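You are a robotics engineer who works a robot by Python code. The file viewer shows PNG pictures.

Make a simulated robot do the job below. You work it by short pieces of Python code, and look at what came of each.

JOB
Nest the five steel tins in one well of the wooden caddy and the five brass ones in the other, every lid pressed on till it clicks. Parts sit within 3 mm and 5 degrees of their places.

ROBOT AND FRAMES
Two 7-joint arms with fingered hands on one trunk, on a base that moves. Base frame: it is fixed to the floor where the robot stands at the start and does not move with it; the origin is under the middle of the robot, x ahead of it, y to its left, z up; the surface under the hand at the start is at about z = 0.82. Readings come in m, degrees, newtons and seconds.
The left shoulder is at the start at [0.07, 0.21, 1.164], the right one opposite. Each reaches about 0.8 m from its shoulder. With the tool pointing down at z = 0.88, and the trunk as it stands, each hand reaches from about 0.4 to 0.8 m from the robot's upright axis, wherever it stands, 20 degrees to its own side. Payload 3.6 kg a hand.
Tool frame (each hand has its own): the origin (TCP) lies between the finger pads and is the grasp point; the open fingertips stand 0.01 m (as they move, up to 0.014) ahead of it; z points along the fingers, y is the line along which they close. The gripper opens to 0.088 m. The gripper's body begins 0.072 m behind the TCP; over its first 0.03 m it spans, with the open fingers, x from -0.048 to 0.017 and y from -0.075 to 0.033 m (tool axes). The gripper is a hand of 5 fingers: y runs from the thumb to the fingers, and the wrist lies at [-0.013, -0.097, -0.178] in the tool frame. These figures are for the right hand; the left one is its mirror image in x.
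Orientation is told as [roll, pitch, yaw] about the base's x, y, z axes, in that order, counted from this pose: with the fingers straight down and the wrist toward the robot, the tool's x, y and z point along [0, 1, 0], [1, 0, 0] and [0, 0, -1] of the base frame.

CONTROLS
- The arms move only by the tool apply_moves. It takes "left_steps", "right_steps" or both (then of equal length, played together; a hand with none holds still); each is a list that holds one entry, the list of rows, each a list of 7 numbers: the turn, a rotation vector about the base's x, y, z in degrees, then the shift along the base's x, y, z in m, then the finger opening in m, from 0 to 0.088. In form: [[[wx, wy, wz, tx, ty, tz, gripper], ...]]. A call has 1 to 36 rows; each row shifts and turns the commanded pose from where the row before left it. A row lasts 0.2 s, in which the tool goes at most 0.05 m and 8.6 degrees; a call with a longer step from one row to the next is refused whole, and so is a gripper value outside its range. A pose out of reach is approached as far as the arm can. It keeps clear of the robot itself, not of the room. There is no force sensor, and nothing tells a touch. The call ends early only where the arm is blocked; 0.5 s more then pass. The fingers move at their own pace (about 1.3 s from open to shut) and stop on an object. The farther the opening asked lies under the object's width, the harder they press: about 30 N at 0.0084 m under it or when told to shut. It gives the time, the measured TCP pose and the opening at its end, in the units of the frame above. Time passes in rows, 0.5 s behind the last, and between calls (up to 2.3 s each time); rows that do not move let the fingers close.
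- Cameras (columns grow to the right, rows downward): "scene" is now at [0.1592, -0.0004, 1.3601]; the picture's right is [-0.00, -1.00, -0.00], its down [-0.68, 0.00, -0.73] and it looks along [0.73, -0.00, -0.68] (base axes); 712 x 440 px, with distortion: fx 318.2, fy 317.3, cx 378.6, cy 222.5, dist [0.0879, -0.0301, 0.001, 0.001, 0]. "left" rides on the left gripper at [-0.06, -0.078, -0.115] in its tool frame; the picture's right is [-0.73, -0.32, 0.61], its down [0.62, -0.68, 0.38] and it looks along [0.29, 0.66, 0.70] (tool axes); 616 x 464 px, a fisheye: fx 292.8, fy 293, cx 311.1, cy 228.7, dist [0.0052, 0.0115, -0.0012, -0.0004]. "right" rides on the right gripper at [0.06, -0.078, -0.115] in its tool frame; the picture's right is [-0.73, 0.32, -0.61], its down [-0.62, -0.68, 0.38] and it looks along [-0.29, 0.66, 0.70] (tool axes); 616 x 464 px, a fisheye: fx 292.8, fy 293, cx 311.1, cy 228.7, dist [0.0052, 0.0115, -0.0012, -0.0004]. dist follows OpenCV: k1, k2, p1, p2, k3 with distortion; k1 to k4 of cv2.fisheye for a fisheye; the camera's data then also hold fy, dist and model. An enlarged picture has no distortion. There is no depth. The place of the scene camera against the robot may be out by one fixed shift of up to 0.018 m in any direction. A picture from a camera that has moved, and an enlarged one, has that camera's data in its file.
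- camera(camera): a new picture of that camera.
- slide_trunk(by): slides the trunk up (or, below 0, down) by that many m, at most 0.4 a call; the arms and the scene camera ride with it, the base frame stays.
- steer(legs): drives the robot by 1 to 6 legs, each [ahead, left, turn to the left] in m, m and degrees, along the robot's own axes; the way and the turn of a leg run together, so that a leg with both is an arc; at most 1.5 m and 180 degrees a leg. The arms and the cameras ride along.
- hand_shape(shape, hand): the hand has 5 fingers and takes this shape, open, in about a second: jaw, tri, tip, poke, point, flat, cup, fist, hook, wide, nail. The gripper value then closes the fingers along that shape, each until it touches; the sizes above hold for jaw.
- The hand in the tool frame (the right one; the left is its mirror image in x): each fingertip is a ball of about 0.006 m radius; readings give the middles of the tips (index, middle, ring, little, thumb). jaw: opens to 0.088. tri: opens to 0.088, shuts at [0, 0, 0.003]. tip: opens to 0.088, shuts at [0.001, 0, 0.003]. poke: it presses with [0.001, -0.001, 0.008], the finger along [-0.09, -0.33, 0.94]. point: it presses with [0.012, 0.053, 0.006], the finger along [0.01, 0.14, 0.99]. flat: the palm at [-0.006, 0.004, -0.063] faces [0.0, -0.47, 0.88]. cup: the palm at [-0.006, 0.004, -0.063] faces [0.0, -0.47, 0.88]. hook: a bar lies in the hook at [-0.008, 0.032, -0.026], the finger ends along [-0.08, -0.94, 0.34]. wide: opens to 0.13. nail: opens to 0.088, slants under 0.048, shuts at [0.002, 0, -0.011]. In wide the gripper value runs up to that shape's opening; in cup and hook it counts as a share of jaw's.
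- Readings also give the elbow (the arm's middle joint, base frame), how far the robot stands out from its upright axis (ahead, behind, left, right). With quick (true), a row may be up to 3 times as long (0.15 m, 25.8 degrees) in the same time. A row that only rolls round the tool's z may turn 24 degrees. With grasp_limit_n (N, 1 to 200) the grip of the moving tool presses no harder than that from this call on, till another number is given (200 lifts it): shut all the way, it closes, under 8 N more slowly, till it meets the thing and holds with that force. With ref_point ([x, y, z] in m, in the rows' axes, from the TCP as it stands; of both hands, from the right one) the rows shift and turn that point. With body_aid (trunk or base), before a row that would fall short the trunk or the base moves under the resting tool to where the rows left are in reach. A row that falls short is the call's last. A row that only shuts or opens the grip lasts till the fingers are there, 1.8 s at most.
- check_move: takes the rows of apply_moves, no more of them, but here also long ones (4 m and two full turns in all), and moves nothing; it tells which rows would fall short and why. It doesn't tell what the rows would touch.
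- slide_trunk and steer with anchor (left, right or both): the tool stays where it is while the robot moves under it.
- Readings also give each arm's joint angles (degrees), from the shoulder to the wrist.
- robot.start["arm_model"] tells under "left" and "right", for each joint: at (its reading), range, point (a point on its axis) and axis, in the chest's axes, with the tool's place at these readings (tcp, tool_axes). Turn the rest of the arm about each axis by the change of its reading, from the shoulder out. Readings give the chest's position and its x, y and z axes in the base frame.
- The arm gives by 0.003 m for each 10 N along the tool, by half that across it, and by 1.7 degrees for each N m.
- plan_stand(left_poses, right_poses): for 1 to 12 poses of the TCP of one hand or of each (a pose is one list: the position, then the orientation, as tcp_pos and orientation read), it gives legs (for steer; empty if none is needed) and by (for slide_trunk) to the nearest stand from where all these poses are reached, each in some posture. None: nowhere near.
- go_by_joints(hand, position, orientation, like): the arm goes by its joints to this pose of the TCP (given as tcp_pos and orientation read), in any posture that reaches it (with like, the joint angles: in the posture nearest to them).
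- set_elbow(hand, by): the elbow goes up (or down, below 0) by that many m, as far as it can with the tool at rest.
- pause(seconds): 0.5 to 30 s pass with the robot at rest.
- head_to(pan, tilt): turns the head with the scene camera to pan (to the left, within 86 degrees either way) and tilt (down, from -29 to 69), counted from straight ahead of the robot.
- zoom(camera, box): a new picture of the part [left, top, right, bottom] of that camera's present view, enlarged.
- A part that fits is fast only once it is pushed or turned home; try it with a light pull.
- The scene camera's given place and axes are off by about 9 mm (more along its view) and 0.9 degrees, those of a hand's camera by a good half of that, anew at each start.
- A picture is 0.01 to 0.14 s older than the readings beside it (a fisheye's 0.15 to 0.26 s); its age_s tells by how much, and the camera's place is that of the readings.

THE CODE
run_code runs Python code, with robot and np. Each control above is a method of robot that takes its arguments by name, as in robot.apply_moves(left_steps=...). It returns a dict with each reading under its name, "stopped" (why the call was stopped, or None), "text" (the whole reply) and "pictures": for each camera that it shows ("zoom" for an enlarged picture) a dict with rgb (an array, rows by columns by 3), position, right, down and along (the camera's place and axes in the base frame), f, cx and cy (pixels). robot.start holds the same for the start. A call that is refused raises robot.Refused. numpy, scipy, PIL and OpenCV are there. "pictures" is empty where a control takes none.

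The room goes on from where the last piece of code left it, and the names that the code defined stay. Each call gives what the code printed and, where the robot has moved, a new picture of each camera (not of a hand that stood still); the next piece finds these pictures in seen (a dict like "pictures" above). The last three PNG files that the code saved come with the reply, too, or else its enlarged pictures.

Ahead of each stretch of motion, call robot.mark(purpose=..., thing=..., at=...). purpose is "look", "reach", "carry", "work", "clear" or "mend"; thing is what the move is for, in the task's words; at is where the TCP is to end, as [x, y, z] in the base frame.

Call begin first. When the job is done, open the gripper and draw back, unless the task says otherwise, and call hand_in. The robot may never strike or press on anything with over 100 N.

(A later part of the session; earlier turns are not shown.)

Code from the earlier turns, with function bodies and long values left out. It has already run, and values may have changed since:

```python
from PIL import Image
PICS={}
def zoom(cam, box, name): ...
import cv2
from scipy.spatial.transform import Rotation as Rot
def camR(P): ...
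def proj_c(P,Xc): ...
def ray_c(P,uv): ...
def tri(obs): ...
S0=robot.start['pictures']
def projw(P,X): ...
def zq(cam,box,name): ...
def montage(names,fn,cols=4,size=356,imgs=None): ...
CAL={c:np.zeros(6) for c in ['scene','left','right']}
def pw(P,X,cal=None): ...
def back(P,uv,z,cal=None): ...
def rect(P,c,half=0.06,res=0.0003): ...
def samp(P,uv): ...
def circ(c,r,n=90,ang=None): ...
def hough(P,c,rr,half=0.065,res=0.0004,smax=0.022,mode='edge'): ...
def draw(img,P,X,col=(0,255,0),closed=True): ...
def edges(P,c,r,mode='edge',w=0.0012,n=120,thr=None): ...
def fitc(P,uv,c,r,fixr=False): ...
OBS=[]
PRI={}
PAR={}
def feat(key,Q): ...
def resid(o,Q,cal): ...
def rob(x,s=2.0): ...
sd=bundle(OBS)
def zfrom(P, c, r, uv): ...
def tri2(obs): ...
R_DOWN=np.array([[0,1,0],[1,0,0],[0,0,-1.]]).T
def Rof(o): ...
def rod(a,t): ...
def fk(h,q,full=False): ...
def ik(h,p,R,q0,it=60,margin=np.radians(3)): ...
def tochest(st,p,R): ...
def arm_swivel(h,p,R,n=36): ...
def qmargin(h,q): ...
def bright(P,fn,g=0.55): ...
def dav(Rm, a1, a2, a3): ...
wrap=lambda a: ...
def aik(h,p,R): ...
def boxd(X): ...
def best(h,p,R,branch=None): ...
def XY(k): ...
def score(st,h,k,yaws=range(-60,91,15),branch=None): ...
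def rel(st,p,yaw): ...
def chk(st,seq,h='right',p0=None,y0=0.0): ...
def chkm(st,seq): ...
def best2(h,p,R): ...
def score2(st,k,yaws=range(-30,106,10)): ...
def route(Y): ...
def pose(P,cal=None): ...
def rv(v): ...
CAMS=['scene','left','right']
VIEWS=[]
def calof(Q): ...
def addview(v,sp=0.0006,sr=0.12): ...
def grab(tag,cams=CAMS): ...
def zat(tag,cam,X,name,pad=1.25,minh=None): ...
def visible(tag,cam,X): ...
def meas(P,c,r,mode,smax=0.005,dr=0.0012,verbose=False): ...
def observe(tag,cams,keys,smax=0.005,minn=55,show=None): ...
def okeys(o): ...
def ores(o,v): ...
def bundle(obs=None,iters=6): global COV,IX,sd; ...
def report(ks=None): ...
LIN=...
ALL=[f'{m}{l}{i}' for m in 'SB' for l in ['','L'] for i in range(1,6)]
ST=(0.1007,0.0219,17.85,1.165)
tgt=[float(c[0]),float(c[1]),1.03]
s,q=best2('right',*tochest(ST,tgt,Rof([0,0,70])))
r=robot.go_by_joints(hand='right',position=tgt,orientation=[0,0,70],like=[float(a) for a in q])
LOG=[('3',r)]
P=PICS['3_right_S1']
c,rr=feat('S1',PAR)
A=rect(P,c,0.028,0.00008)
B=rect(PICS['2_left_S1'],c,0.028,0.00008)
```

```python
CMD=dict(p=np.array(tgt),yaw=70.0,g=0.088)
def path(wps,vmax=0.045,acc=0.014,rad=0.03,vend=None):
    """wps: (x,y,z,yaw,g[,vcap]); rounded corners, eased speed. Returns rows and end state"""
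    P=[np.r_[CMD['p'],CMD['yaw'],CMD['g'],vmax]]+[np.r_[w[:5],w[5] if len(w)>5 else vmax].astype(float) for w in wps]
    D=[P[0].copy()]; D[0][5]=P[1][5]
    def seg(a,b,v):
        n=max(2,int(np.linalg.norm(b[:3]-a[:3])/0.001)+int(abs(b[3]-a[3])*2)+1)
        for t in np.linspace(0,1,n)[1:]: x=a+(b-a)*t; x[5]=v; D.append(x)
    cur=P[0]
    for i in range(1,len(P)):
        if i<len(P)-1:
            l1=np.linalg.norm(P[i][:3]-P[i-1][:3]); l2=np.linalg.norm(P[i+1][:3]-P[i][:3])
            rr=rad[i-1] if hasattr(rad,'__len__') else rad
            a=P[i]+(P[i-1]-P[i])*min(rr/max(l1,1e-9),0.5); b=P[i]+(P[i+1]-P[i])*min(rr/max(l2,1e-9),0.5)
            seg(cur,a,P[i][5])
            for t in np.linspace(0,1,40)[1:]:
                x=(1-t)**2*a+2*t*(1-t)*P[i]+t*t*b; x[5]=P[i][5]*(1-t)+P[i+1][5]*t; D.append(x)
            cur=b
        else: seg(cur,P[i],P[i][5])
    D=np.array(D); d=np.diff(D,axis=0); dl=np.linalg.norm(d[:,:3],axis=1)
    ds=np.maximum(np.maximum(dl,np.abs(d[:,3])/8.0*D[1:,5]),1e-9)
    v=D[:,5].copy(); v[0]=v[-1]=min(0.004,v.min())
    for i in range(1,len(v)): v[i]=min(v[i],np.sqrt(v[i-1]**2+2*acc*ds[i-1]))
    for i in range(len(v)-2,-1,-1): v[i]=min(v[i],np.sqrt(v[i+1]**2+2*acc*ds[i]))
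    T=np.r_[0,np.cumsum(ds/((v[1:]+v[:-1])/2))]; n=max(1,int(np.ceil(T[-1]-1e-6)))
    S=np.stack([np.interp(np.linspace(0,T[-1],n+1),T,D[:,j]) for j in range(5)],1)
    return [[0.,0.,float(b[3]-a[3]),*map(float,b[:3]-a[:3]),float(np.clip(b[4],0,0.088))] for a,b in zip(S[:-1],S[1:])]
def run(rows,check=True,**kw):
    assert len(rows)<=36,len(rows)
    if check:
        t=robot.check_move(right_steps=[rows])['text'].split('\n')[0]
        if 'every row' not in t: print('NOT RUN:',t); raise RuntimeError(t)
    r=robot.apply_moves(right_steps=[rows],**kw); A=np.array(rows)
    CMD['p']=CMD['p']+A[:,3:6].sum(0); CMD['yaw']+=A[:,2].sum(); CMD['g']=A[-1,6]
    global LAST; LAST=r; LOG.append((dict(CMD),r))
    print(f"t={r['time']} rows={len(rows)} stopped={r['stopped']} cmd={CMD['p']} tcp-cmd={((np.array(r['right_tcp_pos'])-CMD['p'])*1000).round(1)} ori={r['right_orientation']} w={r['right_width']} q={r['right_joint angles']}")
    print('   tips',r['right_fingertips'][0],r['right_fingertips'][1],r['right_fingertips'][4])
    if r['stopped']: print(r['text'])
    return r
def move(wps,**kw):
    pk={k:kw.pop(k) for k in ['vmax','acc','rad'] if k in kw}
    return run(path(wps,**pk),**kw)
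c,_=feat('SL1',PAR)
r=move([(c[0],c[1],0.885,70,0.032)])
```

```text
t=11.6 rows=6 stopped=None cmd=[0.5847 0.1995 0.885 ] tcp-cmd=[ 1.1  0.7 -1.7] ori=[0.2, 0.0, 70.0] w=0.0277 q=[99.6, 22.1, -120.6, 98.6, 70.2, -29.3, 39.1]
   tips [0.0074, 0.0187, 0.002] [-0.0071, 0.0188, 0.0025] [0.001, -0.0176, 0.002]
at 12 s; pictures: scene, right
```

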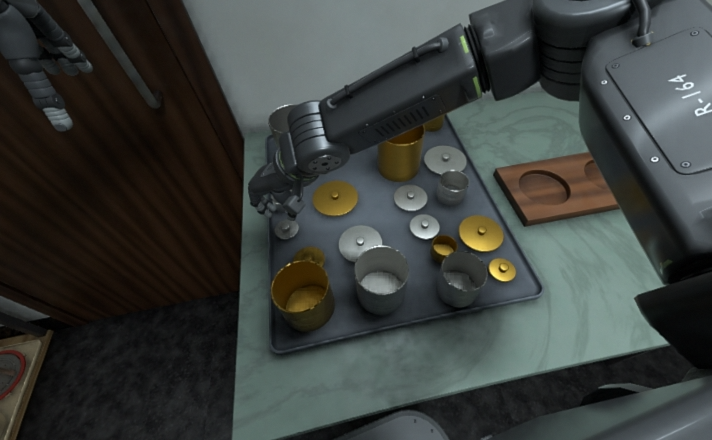

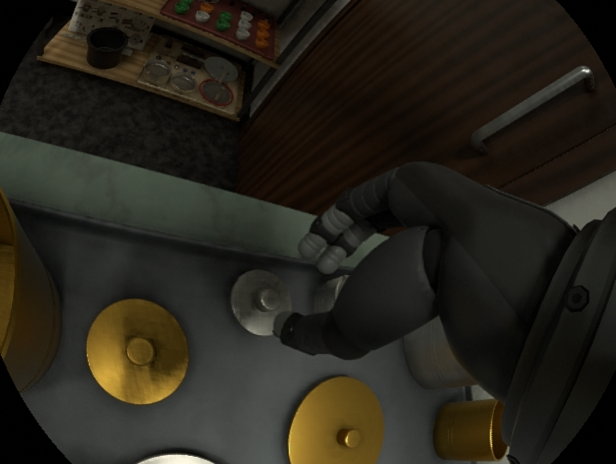

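```python
grab('4')
observe('4',['right'],['SL1','BL2','BL5'],smax=0.005,show='m.png')
observe('4',['scene'],['BL5','SL2','SL3','SL4','BL4','BL1','S2'],smax=0.005)
observe('4',['left'],['BL2','S5','BL5','SL1'],smax=0.005)
bundle(); report(['SL1','S1','BL2','B4'])
def tips_w(r,view=None):
    R=Rof(r['right_orientation']); p=np.array(r['right_tcp_pos']); T=np.array(r['right_fingertips'])@R.T+p
    return T
def showtips(tag,r,fn,extra=[],cams=CAMS,gam=0.6,span=0.035):
    T=tips_w(r); ims=[]
    for cam in cams:
        c=np.array(r['right_tcp_pos']); X=np.vstack([circ(c+[0,0,0.02],span,12),circ(c-[0,0,0.03],span,12)])
        P=zat(tag,cam,X,f'{tag}_{cam}_tips',pad=1.0); im=(255*(P['rgb']/255.)**gam).astype(np.uint8).copy(); R,p=pose(P)
        for t in T[[0,1,4]]:
            d=t-p; d/=np.linalg.norm(d); a=np.cross(d,[0,0,1]); a/=np.linalg.norm(a); b=np.cross(d,a); an=np.linspace(0,2*np.pi,30)[:,None]
            draw(im,P,t+0.006*(np.cos(an)*a+np.sin(an)*b),(0,255,0))
        for X in extra: draw(im,P,X,(255,0,0))
        ims.append(im)
    montage(cams,fn,cols=3,size=660,imgs=ims)
c,rr=feat('SL1',PAR)
showtips('4',r,'t.png',[circ(c,rr),circ(c+[0,0,0.01],0.007)])
```

```text
4_right_SL1:97 d=(-0.8,-1.1,r-0.01) | 4_right_BL2:118 d=(-0.6,-0.7,r-0.12) | 
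4_scene_BL5:67 d=(-1.0,-0.0,r-0.08) | 4_scene_SL2:120 d=(-0.8,-0.1,r0.06) | 4_scene_SL3:115 d=(-0.7,-0.2,r0.06) | 4_scene_SL4:90 d=(-0.7,-0.0,r0.02) | 4_scene_BL4:101 d=(-0.8,-0.2,r0.03) | 4_scene_BL1:120 d=(-0.8,-0.3,r-0.00) | 4_scene_S2:90 d=(-0.8,-0.2,r-0.06) | 
4_left_BL2:117 d=(0.5,1.6,r-0.02) | 4_left_S5:93 d=(0.2,1.8,r-0.04) | [4_left_BL5 poor] 4_left_SL1:88 d=(0.3,1.7,r-0.05) | 
SL1 [0.5855 0.1997 0.8381] 43.1 sd [1.2, 1.1, 2.2]
S1 [0.6496 0.2103 0.8587] 41.9 sd [1.3, 1.3, 2.2]
BL2 [0.517  0.1527 0.8381] 55.0 sd [1.0, 1.0, 2.2]
B4 [0.4357 0.1433 0.9136] 77.8 sd [0.9, 0.8, 2.2]
scene [ 0.4  -0.26 -0.09] [-5.4 -0.3  4.4] sd [0.12 0.15 0.16 1.13 1.65 1.86]
left [-0.3   0.51  0.31] [-3.5  5.8  0.8] sd [0.12 0.1  0.12 1.49 1.24 1.56]
right [ 0.06 -0.27 -0.19] [ 3.   0.6 -0.2] sd [0.11 0.09 0.12 1.46 1.18 1.61]
worst [(0.4, '0_right_BLa'), (0.3, '0_left_Be'), (0.26, '0_scene_Sd'), (0.25, '2_right_B5'), (0.25, '0_scene_Sb'), (0.23, '3_right_S5')]
at 12 s; pictures: m.png, t.png
```

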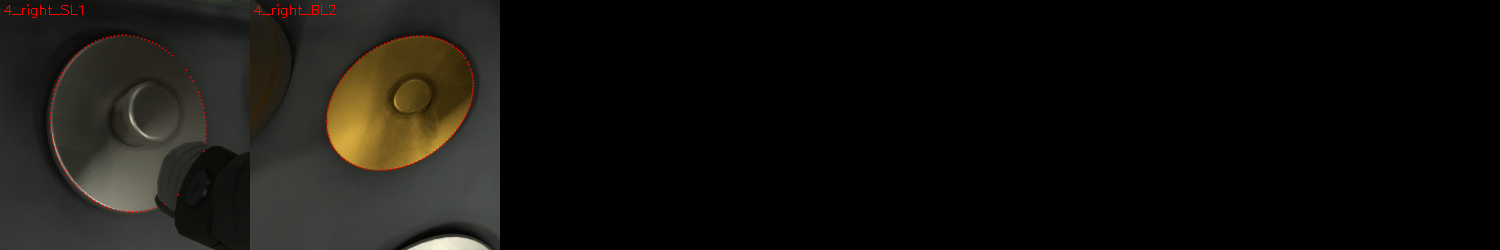

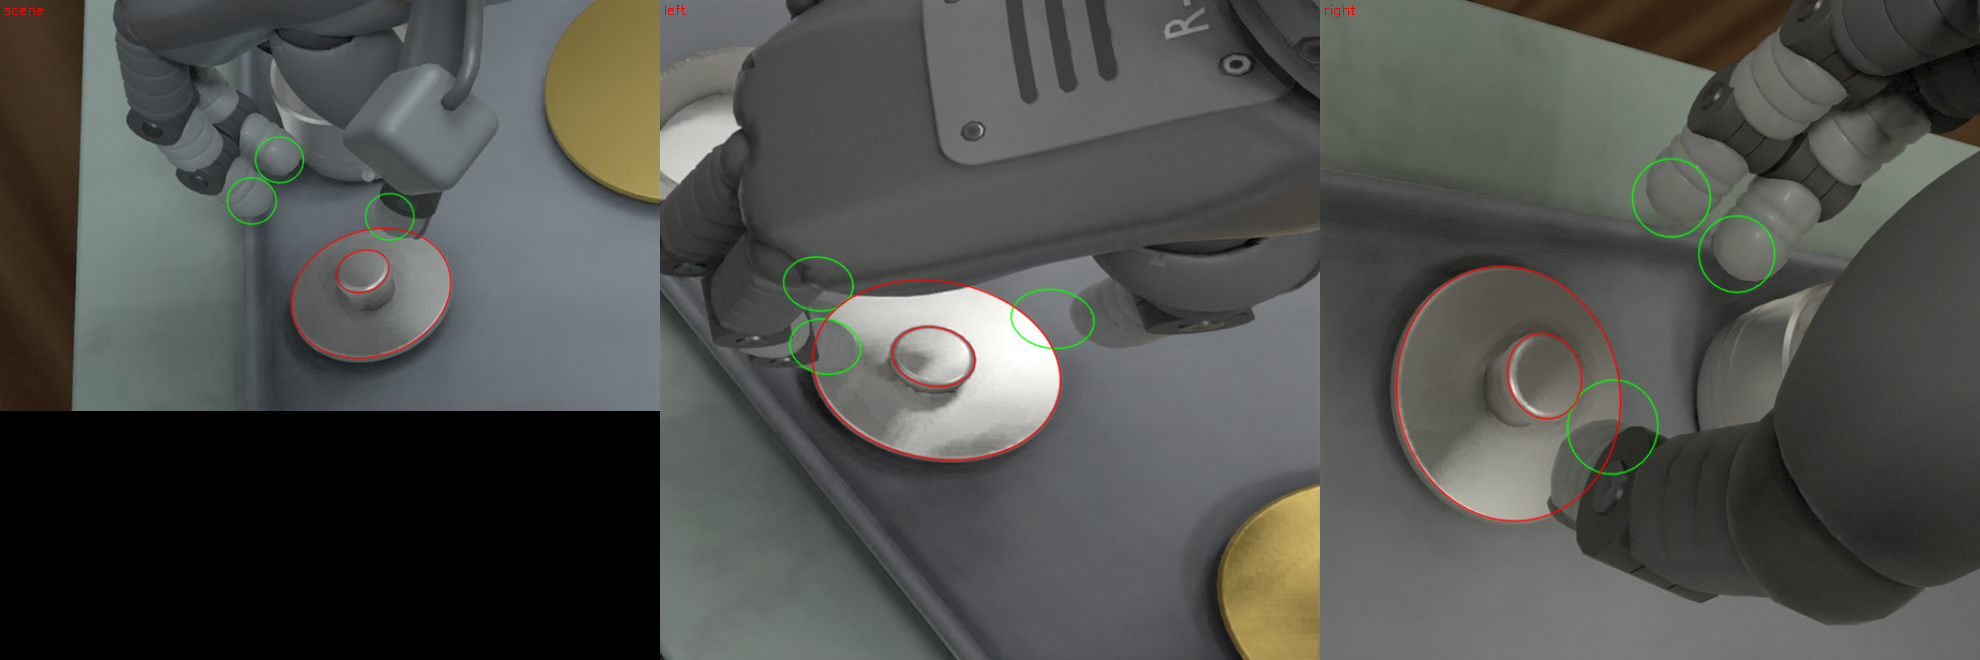

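```python
def mount(P,r):
    R=Rof(r['right_orientation']); return R.T@(P['position']-np.array(r['right_tcp_pos'])), R.T@camR(P)
r2={'right_orientation':[0.1,0.2,17.9],'right_tcp_pos':[0.6585,-0.0737,1.1209]}
for P,rr in [(S0['right'],robot.start),(PICS['2_right'],r2),(PICS['3_right'],LOG[0][1]),(PICS['4_right'],r)]:
    t,Rm=mount(P,rr); print(t,Rm.T.round(4).tolist())
t=robot.check_move(right_steps=[[[0,0,0,0,0,0,0.032]]]); print(t['text'])
print(tips_w(r))
for v in VIEWS: print(v,np.degrees(CAL[v][:3]).round(2),(CAL[v][3:]*1000).round(2))
```

```text
[ 0.0606 -0.0787 -0.1134] [[-0.7253, 0.3207, -0.6092], [-0.6238, -0.6805, 0.3844], [-0.2912, 0.6589, 0.6936]]
[ 0.0592 -0.078  -0.1148] [[-0.7246, 0.3248, -0.6078], [-0.6247, -0.6821, 0.3802], [-0.2911, 0.6551, 0.6972]]
[ 0.0608 -0.077  -0.1153] [[-0.7245, 0.3248, -0.608], [-0.6256, -0.6801, 0.3822], [-0.2894, 0.6573, 0.6959]]
[ 0.0614 -0.0785 -0.1156] [[-0.7256, 0.3236, -0.6073], [-0.6241, -0.6812, 0.3827], [-0.2899, 0.6567, 0.6962]]
every row is in reach
right fingertips at the last pose, as now bent (base frame): [[0.584, 0.22, 0.882], [0.597, 0.214, 0.882], [0.602, 0.187, 0.932], [0.61, 0.183, 0.938], [0.578, 0.184, 0.883]]
[[0.5852 0.2203 0.8813]
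 [0.5989 0.2154 0.8808]
 [0.6027 0.1873 0.9305]
 [0.6112 0.1834 0.9365]
 [0.5788 0.184  0.8813]]
0_scene [-0.02 -0.01 -0.  ] [-0.91  0.21  0.43]
0_left [ 0.05 -0.02  0.05] [0.16 1.1  0.25]
0_right [-0.07  0.1   0.02] [-0.02 -0.42  0.66]
2_scene [ 0.03 -0.04  0.03] [ 0.18 -0.2  -0.4 ]
2_left [-0.    0.09 -0.02] [ 0.16 -0.57 -0.39]
2_right [ 0.04 -0.04  0.01] [ 0.02  0.16 -0.14]
3_right [ 0.02  0.06 -0.06] [-0.4  -0.26 -0.57]
3_scene [0. 0. 0.] [0. 0. 0.]
4_scene [ 0.01 -0.01 -0.01] [ 0.68  0.07 -0.28]
4_left [-0.09  0.01 -0.07] [-0.14 -0.31  0.11]
4_right [ 0.02 -0.01  0.07] [0.23 0.29 0.12]
at 12 s; pictures: scene
```

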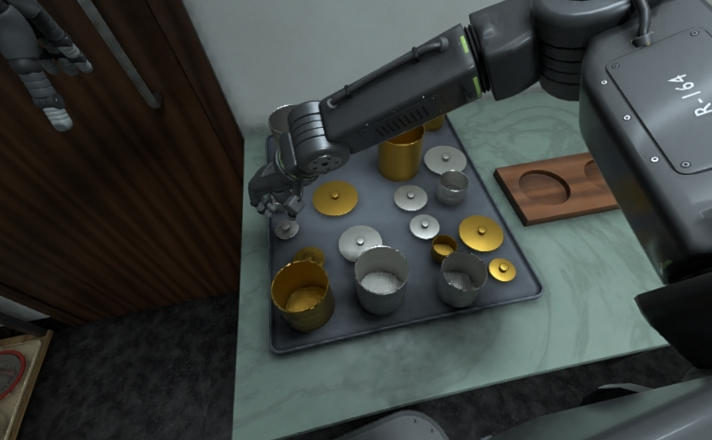

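```python
grab('4b')
for c in CAMS:
    PICS['4b_'+c]['view']='4_'+c; print(PICS['4b_'+c]['position']-PICS['4_'+c]['position'],PICS['4b_'+c]['age_s'])
showtips('4b',r,'t.png',[],span=0.028,gam=0.5)
print(r['text'])
```

```text
[0. 0. 0.] 0.122
[0. 0. 0.] 0.211
[0. 0. 0.] 0.186
time: 11.6
left_tcp_pos: [0.5495, 0.3318, 1.1351]
left_orientation: [0.0, 0.2, 17.9]
left_width: 0.088
left_shape: jaw
left_fingertips: [[-0.0053, 0.0492, 0.0024], [0.0092, 0.0504, 0.0031], [0.0232, 0.0501, 0.0005], [0.0359, 0.0481, -0.0157], [0.0, -0.0501, 0.0007]]
left_joint angles: [117.0, 47.5, -94.6, 110.5, 79.3, -81.3, 64.1]
left_elbow: [0.233, 0.5024, 1.2612]
right_tcp_pos: [0.5858, 0.2002, 0.8833]
right_orientation: [0.2, 0.0, 70.0]
right_width: 0.0277
right_shape: tri
right_fingertips: [[0.0074, 0.0187, 0.002], [-0.0071, 0.0188, 0.0025], [-0.0201, -0.0063, -0.0473], [-0.0294, -0.0071, -0.0533], [0.001, -0.0176, 0.002]]
right_joint angles: [99.6, 22.1, -120.6, 98.6, 70.2, -29.3, 39.1]
right_elbow: [0.5353, -0.1611, 1.1948]
right joints allow a turn about the tool's z of: [130.0, 0.0]
trunk travel left (down, up): [-0.7, 0.24]
robot x, y, heading: [0.0961, 0.0198, 17.8]
stands out: [0.59, 0.267, 0.483, 0.373]
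chest position: [0.1014, 0.0219, 1.1616]
chest axes: [[0.9519, 0.3064, -0.0031], [-0.3064, 0.9519, -0.0006], [0.0028, 0.0015, 1.0]]
head pan, tilt: [-20.1, 54.9]
at 12 s; pictures: t.png
```

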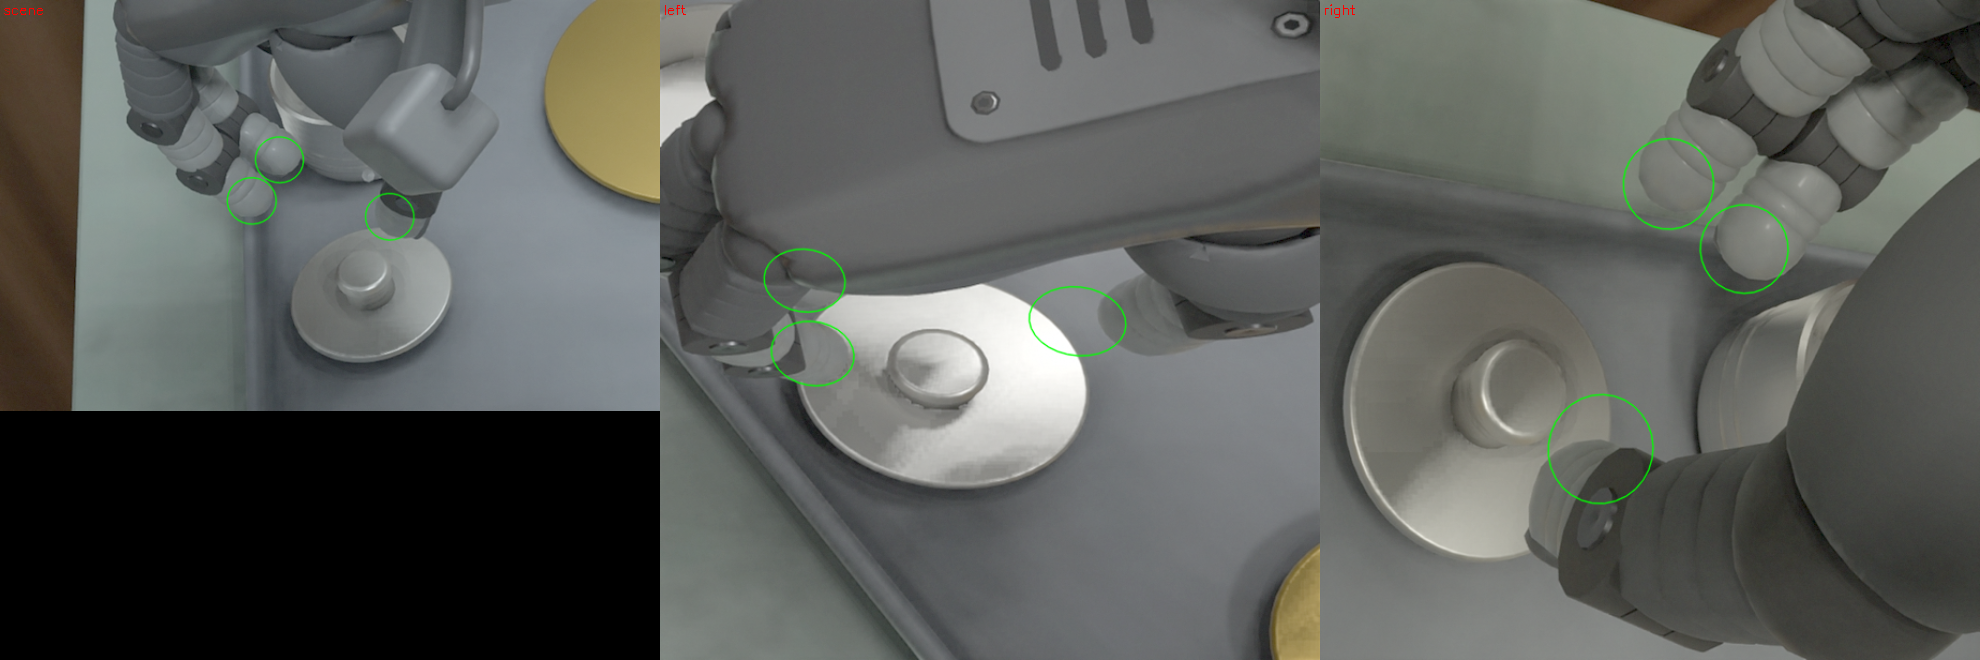

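```python
def tipim(P,r,gam=0.55,up=1,crop=None):
    im=(255*(P['rgb']/255.)**gam).astype(np.uint8); Q=dict(P)
    if crop is not None:
        x0,y0,x1,y1=crop; im=cv2.resize(im[y0:y1,x0:x1],None,fx=up,fy=up,interpolation=cv2.INTER_CUBIC)
        Q['f']=P['f']*up; Q['fy']=P.get('fy',P['f'])*up; Q['cx']=(P['cx']-x0+0.5)*up-0.5; Q['cy']=(P['cy']-y0+0.5)*up-0.5
    im=im.copy(); R,p=pose(Q)
    for t in tips_w(r)[[0,1,4]]:
        d=t-p; d/=np.linalg.norm(d); a=np.cross(d,[0,0,1]); a/=np.linalg.norm(a); b=np.cross(d,a); an=np.linspace(0,2*np.pi,30)[:,None]
        draw(im,Q,t+0.006*(np.cos(an)*a+np.sin(an)*b),(0,255,0))
    return im
P=PICS['t5']; P['cam']='scene'; P['view']='0_scene'
montage(['a','b','c'],'t.png',cols=3,size=660,imgs=[tipim(PICS['3_right'],LOG[0][1],up=3,crop=(220,180,400,420)),tipim(PICS['3_scene'],LOG[0][1],up=6,crop=(195,90,305,180)),tipim(P,robot.start)])
```

```text
at 12 s; pictures: t.png
```

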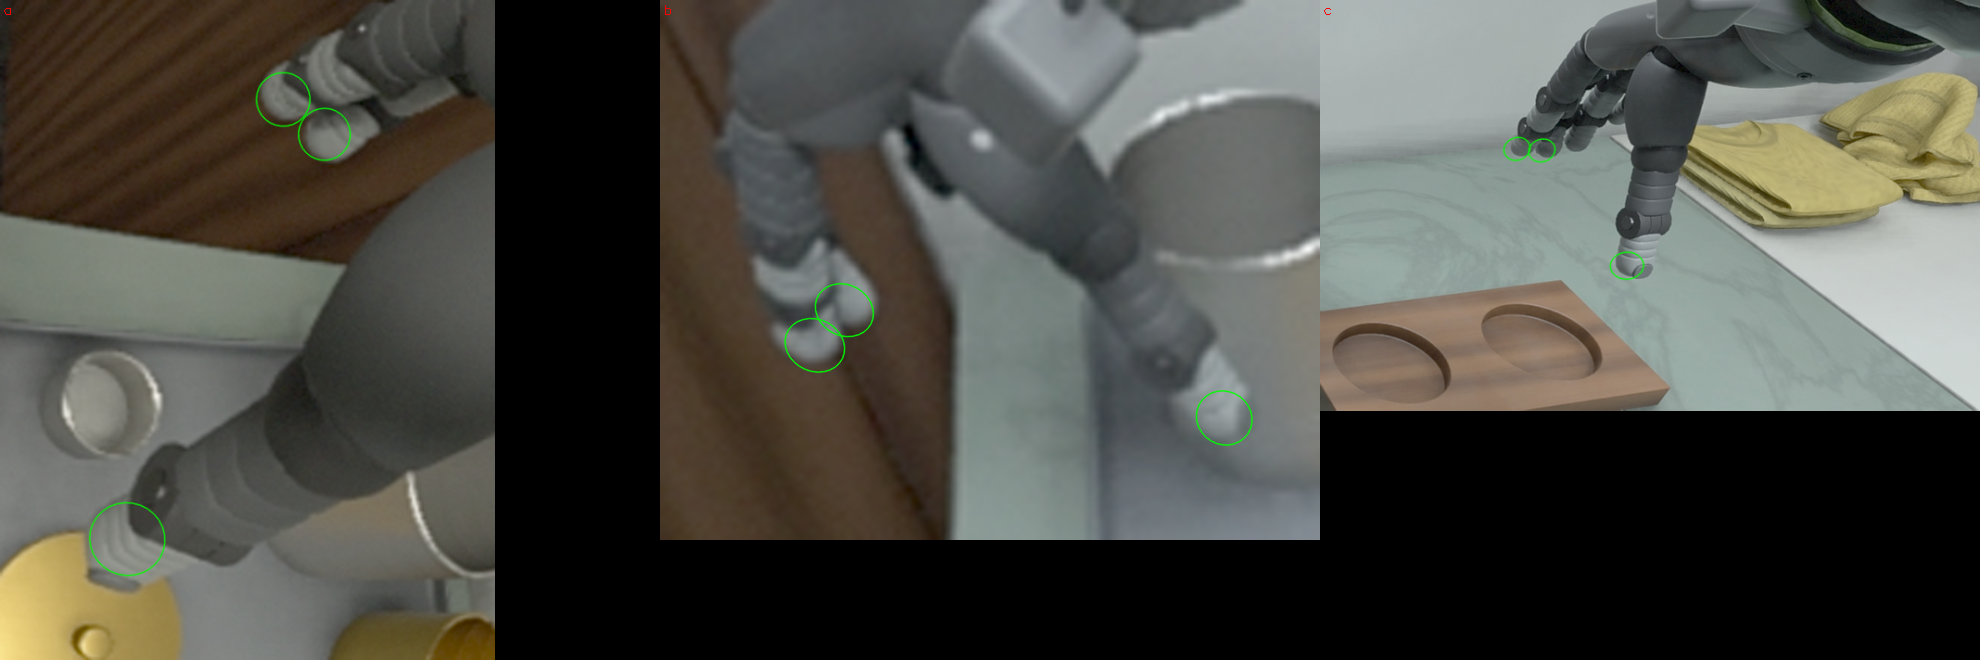

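```python
for o in OBS:
    if o['pic'].startswith('4_right'): o['w']=0.7
def hold(n,g=None): return [[0.,0.,0.,0.,0.,0.,float(CMD['g'] if g is None else g)] for _ in range(n)]
def ty(yaw): return np.array([np.cos(np.radians(yaw)),np.sin(np.radians(yaw))])
c,_=feat('SL1',PAR); xy=c[:2]-0.001*ty(70)
rows=path([(xy[0],xy[1],0.8470,70,0.032,0.015)])+hold(1,0.0)+hold(1,0.0)
r=run(rows)
grab('5')
showtips('5',r,'t.png',[circ(c,feat('SL1',PAR)[1])],span=0.028,gam=0.5)
```

```text
t=14.7 rows=6 stopped=None cmd=[0.5851 0.1987 0.847 ] tcp-cmd=[-0.2 -0.5  2.3] ori=[0.2, -0.1, 70.0] w=0.0051 q=[96.1, 21.0, -122.3, 96.5, 64.7, -27.0, 42.4]
   tips [0.0058, 0.0049, 0.0017] [-0.0066, 0.006, 0.0045] [0.0005, -0.0058, 0.0018]
at 15 s; pictures: scene, right, t.png
```

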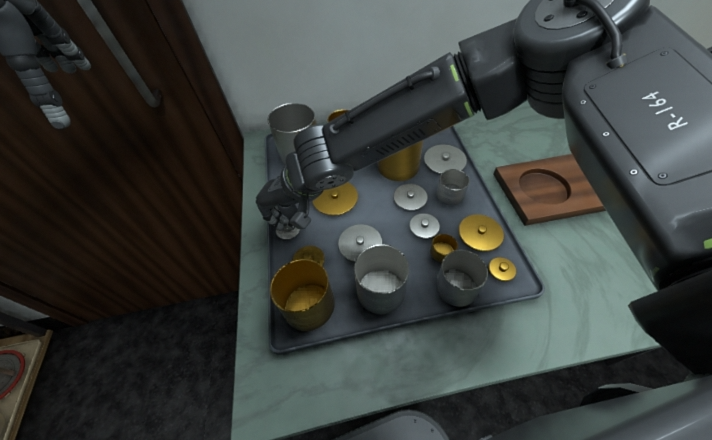

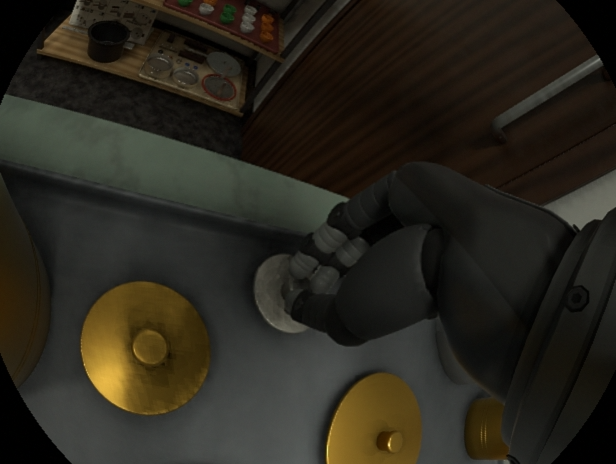

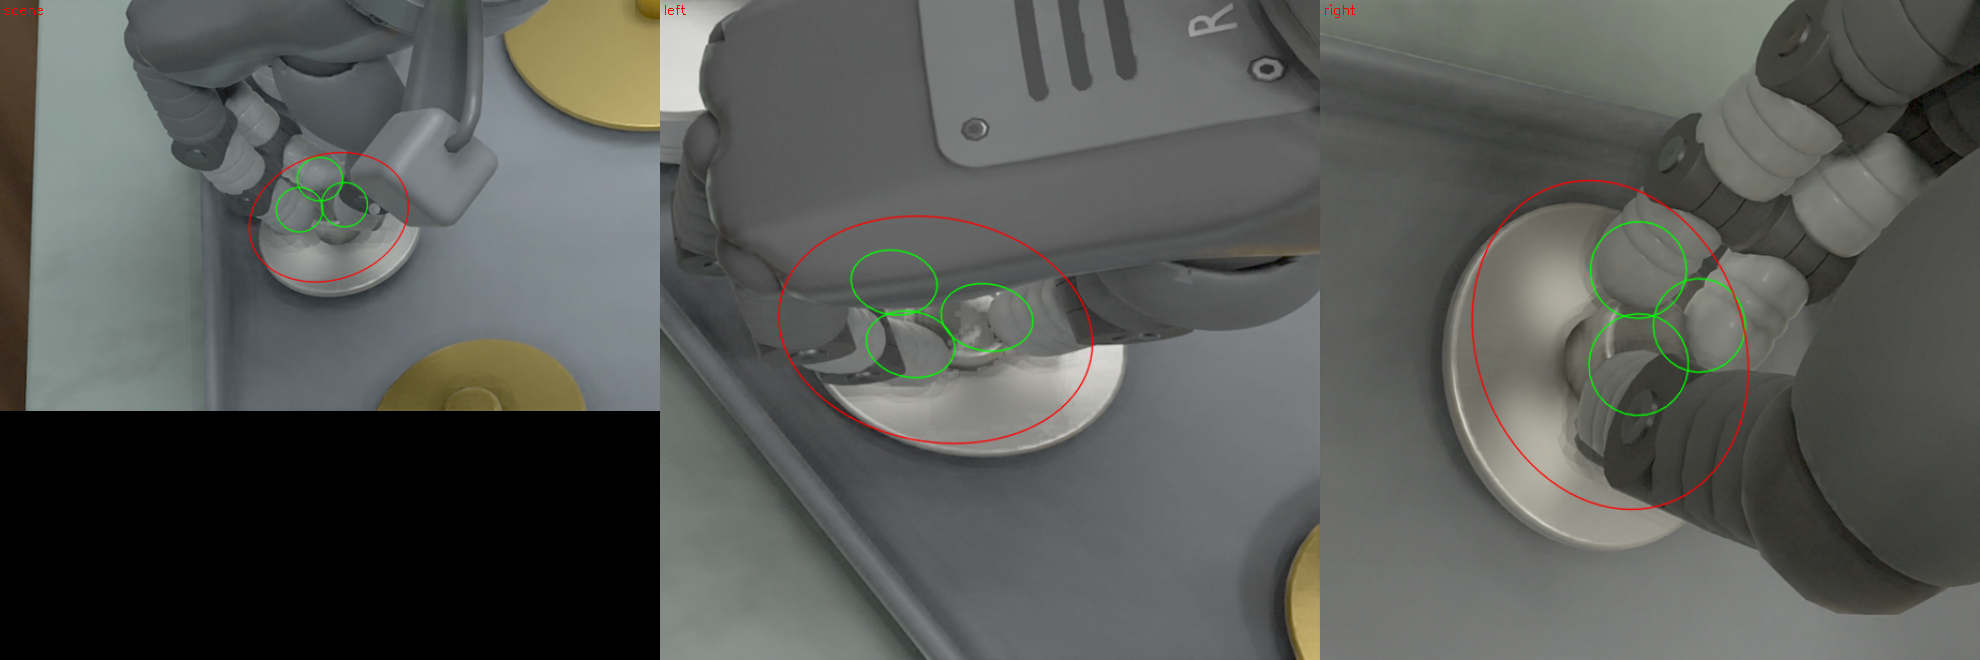

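```python
observe('5',['right'],['BL2','BL5'],smax=0.005)
observe('5',['scene'],['BL5','SL2','SL3','SL4','BL4','BL1','S2'],smax=0.005)
observe('5',['left'],['BL2','S5'],smax=0.005)
bundle(); report(['SL1','BL2'])
c,rr=feat('SL1',PAR); ims=[]
for cam in CAMS:
    P=PICS[f'5_{cam}_tips']; m=meas(P,c,rr,'edge',smax=0.009,dr=0.0006); print(cam,m[0],m[1],len(m[2]), pose(P)[1])
    ims.append((255*(rect(P,c,0.035,0.0001)/255.)**0.55).astype(np.uint8))
montage(CAMS,'t.png',cols=3,size=660,imgs=ims)
print(tips_w(r)); print(r['text'])
```

```text
5_right_BL2:120 d=(0.7,-0.9,r0.20) | 
5_scene_BL5:58 d=(-0.6,-0.1,r-0.11) | 5_scene_SL2:120 d=(-0.4,-0.2,r0.04) | 5_scene_SL3:115 d=(-0.6,-0.2,r0.06) | 5_scene_SL4:81 d=(-0.5,-0.1,r0.04) | 5_scene_BL4:99 d=(-0.7,-0.2,r0.03) | 5_scene_BL1:120 d=(-0.6,-0.3,r0.00) | 5_scene_S2:91 d=(-0.5,-0.2,r-0.06) | 
5_left_BL2:111 d=(0.3,0.6,r-0.03) | 5_left_S5:92 d=(0.3,0.7,r0.02) | 
SL1 [0.5853 0.1996 0.8387] 43.0 sd [1.0, 1.1, 2.2]
BL2 [0.5169 0.1526 0.8387] 54.9 sd [0.9, 0.9, 2.2]
scene [ 0.4  -0.26 -0.1 ] [-5.5 -0.6  4.9] sd [0.1  0.14 0.15 1.03 1.57 1.81]
left [-0.31  0.54  0.3 ] [-3.4  5.8  0.7] sd [0.11 0.1  0.12 1.46 1.21 1.53]
right [ 0.07 -0.27 -0.19] [ 2.8  0.3 -0.2] sd [0.11 0.09 0.12 1.4  1.15 1.57]
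worst [(0.41, '0_right_BLa'), (0.3, '0_left_Be'), (0.26, '0_scene_Sd'), (0.25, '2_right_B5'), (0.25, '0_scene_Sb'), (0.24, '3_right_S5')]
scene [0.5822 0.1961 0.8387] 0.02168430776543122 53 [0.2425 0.0391 1.3294]
left [0.582  0.1959 0.8387] 0.021321988516786124 50 [0.4891 0.2579 1.25  ]
right [0.5824 0.1958 0.8387] 0.021694107943291577 77 [0.5039 0.1454 0.9651]
[[0.5811 0.2048 0.8476]
 [0.5931 0.2016 0.8448]
 [0.6031 0.1851 0.8988]
 [0.6112 0.1804 0.9043]
 [0.5824 0.1929 0.8475]]
time: 14.7
left_tcp_pos: [0.5491, 0.3315, 1.1353]
left_orientation: [0.0, 0.1, 17.9]
left_width: 0.088
left_shape: jaw
left_fingertips: [[-0.0053, 0.0492, 0.0024], [0.0092, 0.0504, 0.0031], [0.0232, 0.0501, 0.0005], [0.0359, 0.0481, -0.0157], [0.0, -0.0501, 0.0007]]
left_joint angles: [117.2, 47.4, -94.4, 110.2, 79.7, -81.5, 63.9]
left_elbow: [0.2297, 0.4999, 1.2604]
right_tcp_pos: [0.5849, 0.1982, 0.8493]
right_orientation: [0.2, -0.1, 70.0]
right_width: 0.0051
right_shape: tri
right_fingertips: [[0.0058, 0.0049, 0.0017], [-0.0066, 0.006, 0.0045], [-0.0214, -0.006, -0.0496], [-0.0306, -0.0076, -0.0551], [0.0005, -0.0058, 0.0018]]
right_joint angles: [96.1, 21.0, -122.3, 96.5, 64.7, -27.0, 42.4]
right_elbow: [0.5362, -0.1499, 1.1776]
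right joints allow a turn about the tool's z of: [130.0, 0.0]
trunk travel left (down, up): [-0.7, 0.24]
robot x, y, heading: [0.0961, 0.0198, 17.8]
stands out: [0.589, 0.267, 0.482, 0.369]
chest position: [0.1007, 0.021, 1.1588]
chest axes: [[0.9519, 0.3063, -0.0026], [-0.3063, 0.9519, -0.0004], [0.0023, 0.0012, 1.0]]
head pan, tilt: [-20.1, 54.9]
at 15 s; pictures: t.png
```

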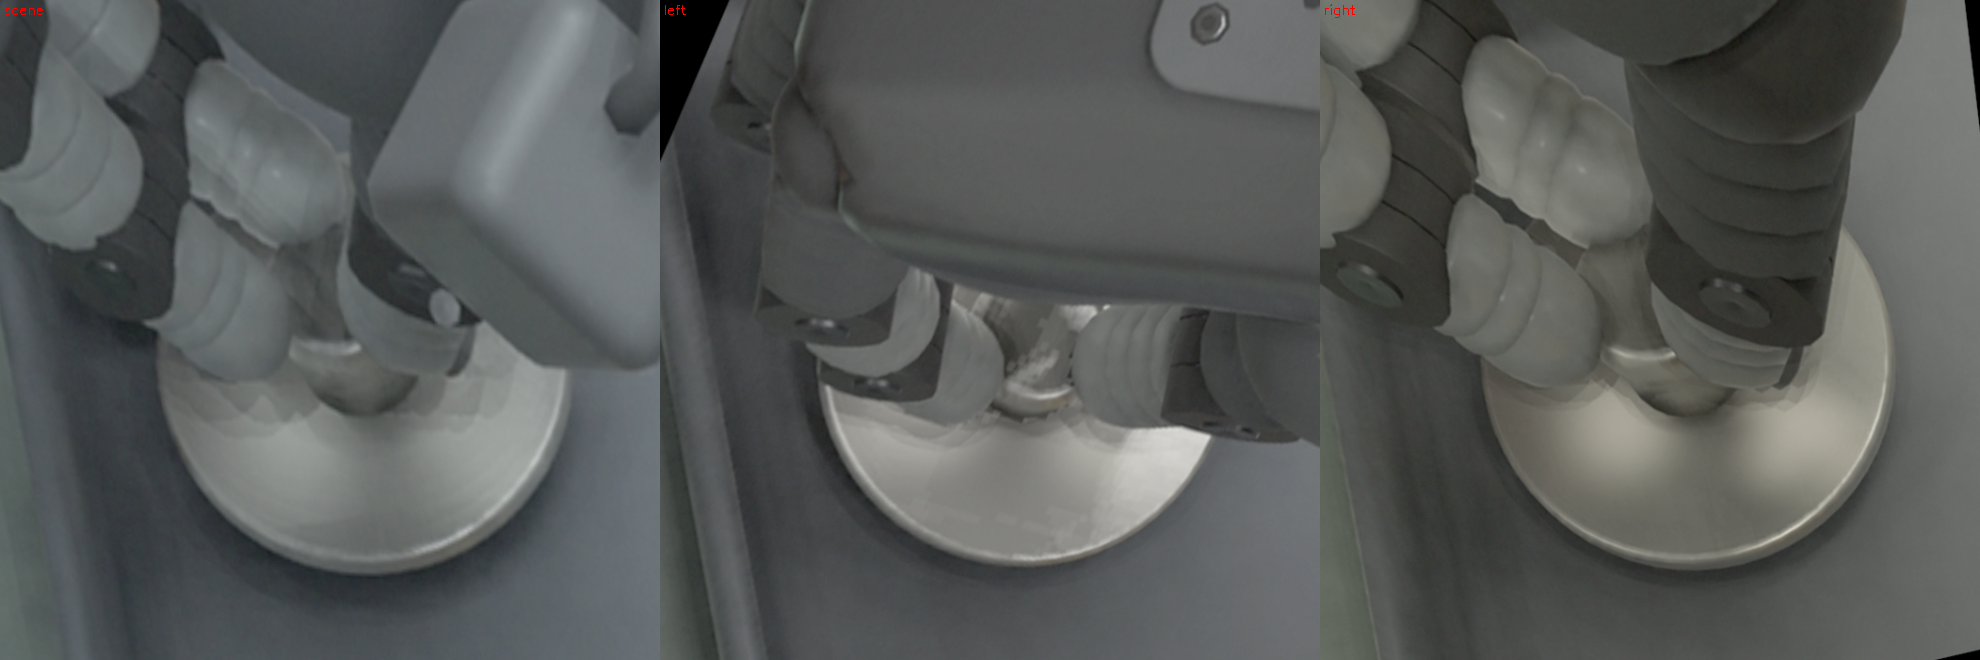

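```python
cn=np.array([0.5822,0.1959,0.8387]); ims=[]
for cam in CAMS:
    X=np.vstack([circ(cn+[0,0,0.018],0.018,12),circ(cn,0.018,12)])
    P=zat('5',cam,X,f'5_{cam}_c',pad=1.0,minh=14); print(cam,P['f'],P['rgb'].shape)
    im=(255*np.clip(P['rgb']/160.,0,1)**0.7).astype(np.uint8).copy()
    Image.fromarray(im).save(f'c_{cam}.png')
```

```text
scene 4850.5 (443, 712, 3)
left 2297.9 (616, 616, 3)
right 1995.3 (616, 616, 3)
at 15 s; pictures: c_scene.png, c_left.png, c_right.png
```

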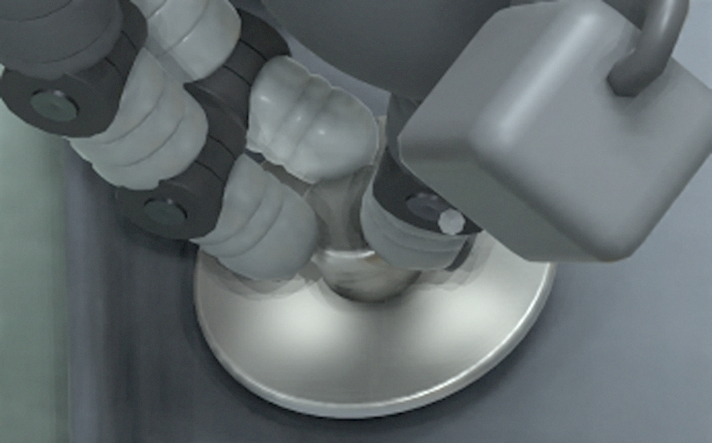

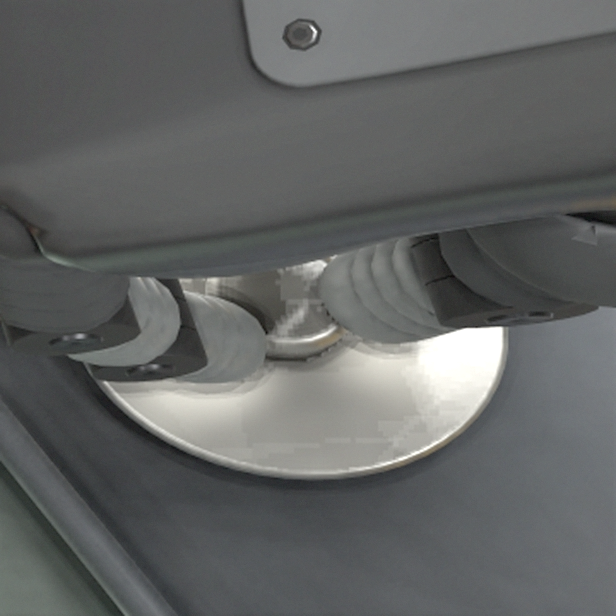

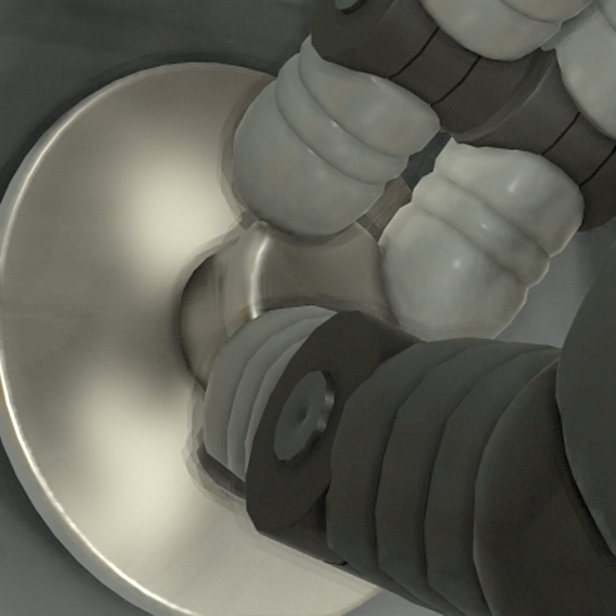

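```python
Pc={c:PICS[f'5_{c}_c'] for c in CAMS}
Rt=Rof(r['right_orientation']); pt=np.array(r['right_tcp_pos'])
for nm,obs in [('index',[('scene',(276,237)),('left',(218,341)),('right',(303,167))]),('middle',[('scene',(332,137)),('right',(449,268))]),('thumb',[('scene',(405,228)),('left',(372,297)),('right',(275,378))])]:
    X,e=tri2([(Pc[c],uv) for c,uv in obs]); print(nm,X,e,'rel knob foot',(X-cn)*1000,np.linalg.norm((X-cn)[:2])*1000,'tool',Rt.T@(X-pt)*1000)
ims=[]
for cam in CAMS:
    P=Pc[cam]; im=(255*np.clip(P['rgb']/160.,0,1)**0.7).astype(np.uint8).copy()
    draw(im,P,circ(cn+[0,0,0.010],0.0068),(255,0,0)); draw(im,P,circ(cn,0.0066),(0,0,255)); draw(im,P,circ(cn,0.0215),(0,0,255)); ims.append(im)
montage(CAMS,'t.png',cols=3,size=660,imgs=ims)
```

```text
index [0.5783 0.2047 0.8501] [0.2, 0.0, 0.3] rel knob foot [-3.9079  8.7511 11.4397] 9.58404339355581 tool [ 8.4187  3.8035 -0.8037]
middle [0.5891 0.1984 0.8549] [0.1, 0.1] rel knob foot [ 6.8568  2.4586 16.2174] 7.284270903076941 tool [-3.8323  1.5805 -5.628 ]
thumb [0.5782 0.1886 0.8507] [0.6, 0.7, 0.7] rel knob foot [-3.9593 -7.3465 12.0116] 8.345504563286907 tool [  2.9634 -11.3399  -1.421 ]
at 15 s; pictures: t.png
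```

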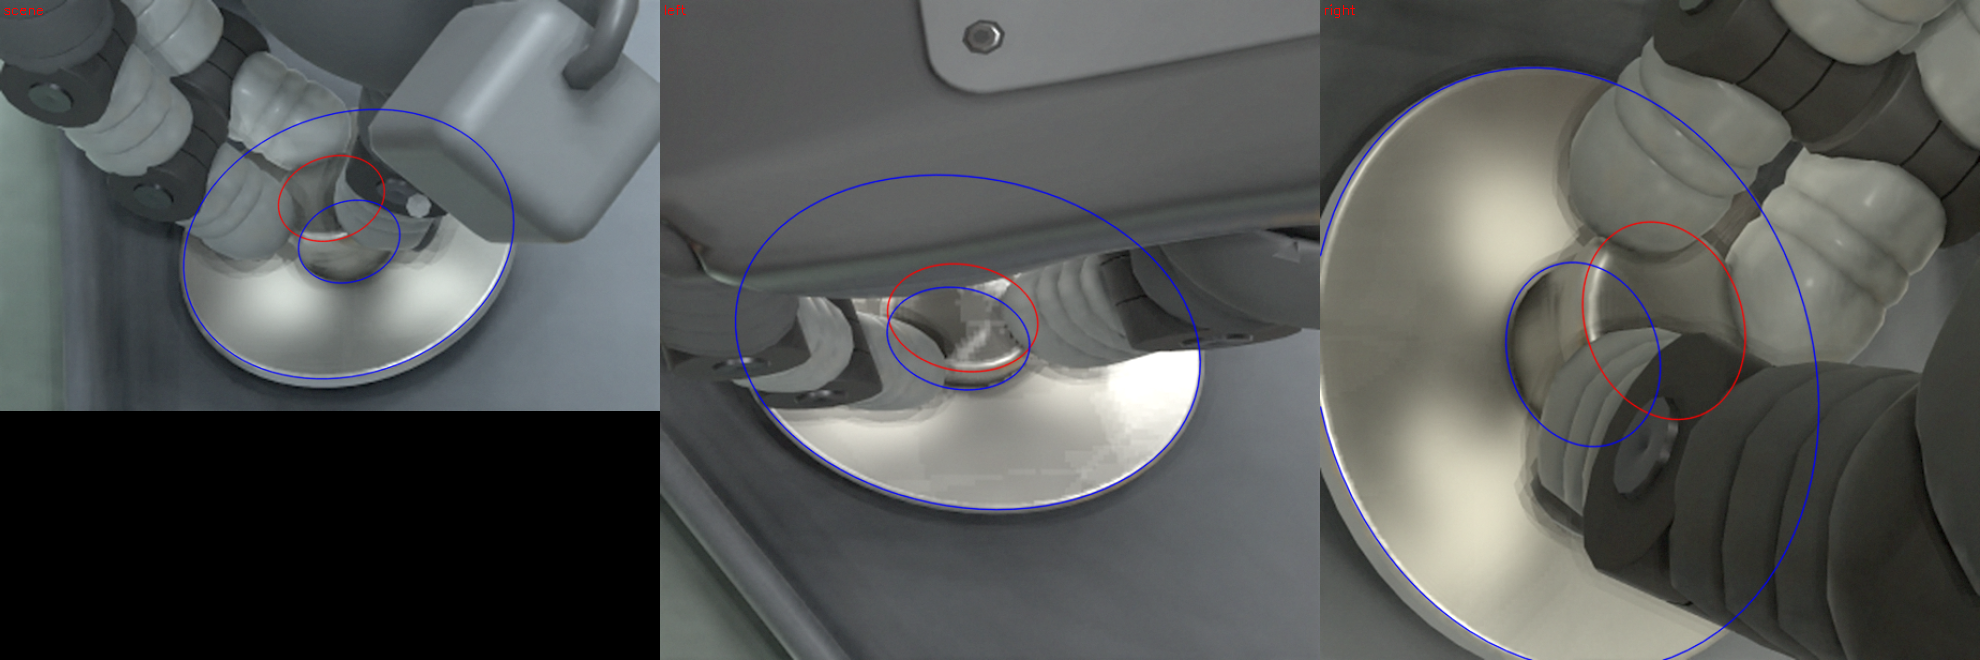

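```python
robot.mark(purpose='mend',thing='lid of the smallest steel tin',at=[0.585,0.1985,0.842])
rows=hold(1,0.024); CMD['g']=0.024
rows+=path([(0.5851,0.1987,0.8415,70,0.024,0.004)])+hold(1)
r=run(rows)
grab('6')
observe('6',['right'],['BL2'],smax=0.005)
observe('6',['scene'],['SL2','SL3','SL4','BL4','BL1'],smax=0.005)
observe('6',['left'],['BL2','S5'],smax=0.005)
bundle()
MT=np.array([0.0605,-0.0781,-0.1148]); MR=np.array([[-0.725, 0.3235, -0.608], [-0.6246, -0.681, 0.3824], [-0.2904, 0.657, 0.6957]]).T
u,s_,vt=np.linalg.svd(MR); MR=u@vt
def vtcp(tag):
    P=PICS[tag+'_right']; d=CAL[P['view']]; R=rv(d[:3])@camR(P)@MR.T; p=P['position']+d[3:]-R@MT
    return p,R
def ori(R): return Rot.from_matrix(R@R_DOWN.T).as_euler('xyz',degrees=True)
for t in '3456': p,R=vtcp(t); print(t,p,ori(R).round(2))
ims=[]
for cam in CAMS:
    X=np.vstack([circ(cn+[0,0,0.018],0.024,12),circ(cn,0.024,12)])
    P=zat('6',cam,X,f'6_{cam}_c',pad=1.0,minh=14)
    im=(255*np.clip(P['rgb']/160.,0,1)**0.7).astype(np.uint8).copy()
    draw(im,P,circ(cn,0.0215),(0,0,255))
    Image.fromarray(im).save(f'c_{cam}.png')
```

```text
t=16.4 rows=4 stopped=None cmd=[0.5851 0.1987 0.8415] tcp-cmd=[-0.9  1.3  8.4] ori=[0.2, 0.2, 70.0] w=0.0262 q=[96.1, 20.4, -122.3, 95.8, 65.7, -27.0, 41.8]
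   tips [0.0068, 0.0186, 0.0036] [-0.0071, 0.0182, 0.0044] [-0.0021, -0.0188, 0.0018]
6_right_BL2:115 d=(0.9,-1.2,r-0.18) | 
6_scene_SL2:120 d=(-0.4,-0.1,r0.02) | 6_scene_SL3:114 d=(-0.5,-0.1,r0.03) | 6_scene_SL4:83 d=(-0.4,-0.1,r0.00) | 6_scene_BL4:101 d=(-0.5,-0.1,r0.01) | 6_scene_BL1:120 d=(-0.4,-0.1,r-0.01) | 
6_left_BL2:113 d=(1.7,-0.3,r0.04) | 6_left_S5:95 d=(2.2,-0.3,r0.12) | 
3 [0.586  0.1986 1.0303] [ 0.23  0.04 70.03]
4 [0.5853 0.2    0.8843] [ 0.19  0.02 70.04]
5 [0.5849 0.1985 0.8482] [ 0.32 -0.11 70.01]
6 [0.5846 0.2008 0.8498] [ 0.31  0.1  70.08]
at 16 s; pictures: scene, right, c_scene.png, c_left.png, c_right.png
```

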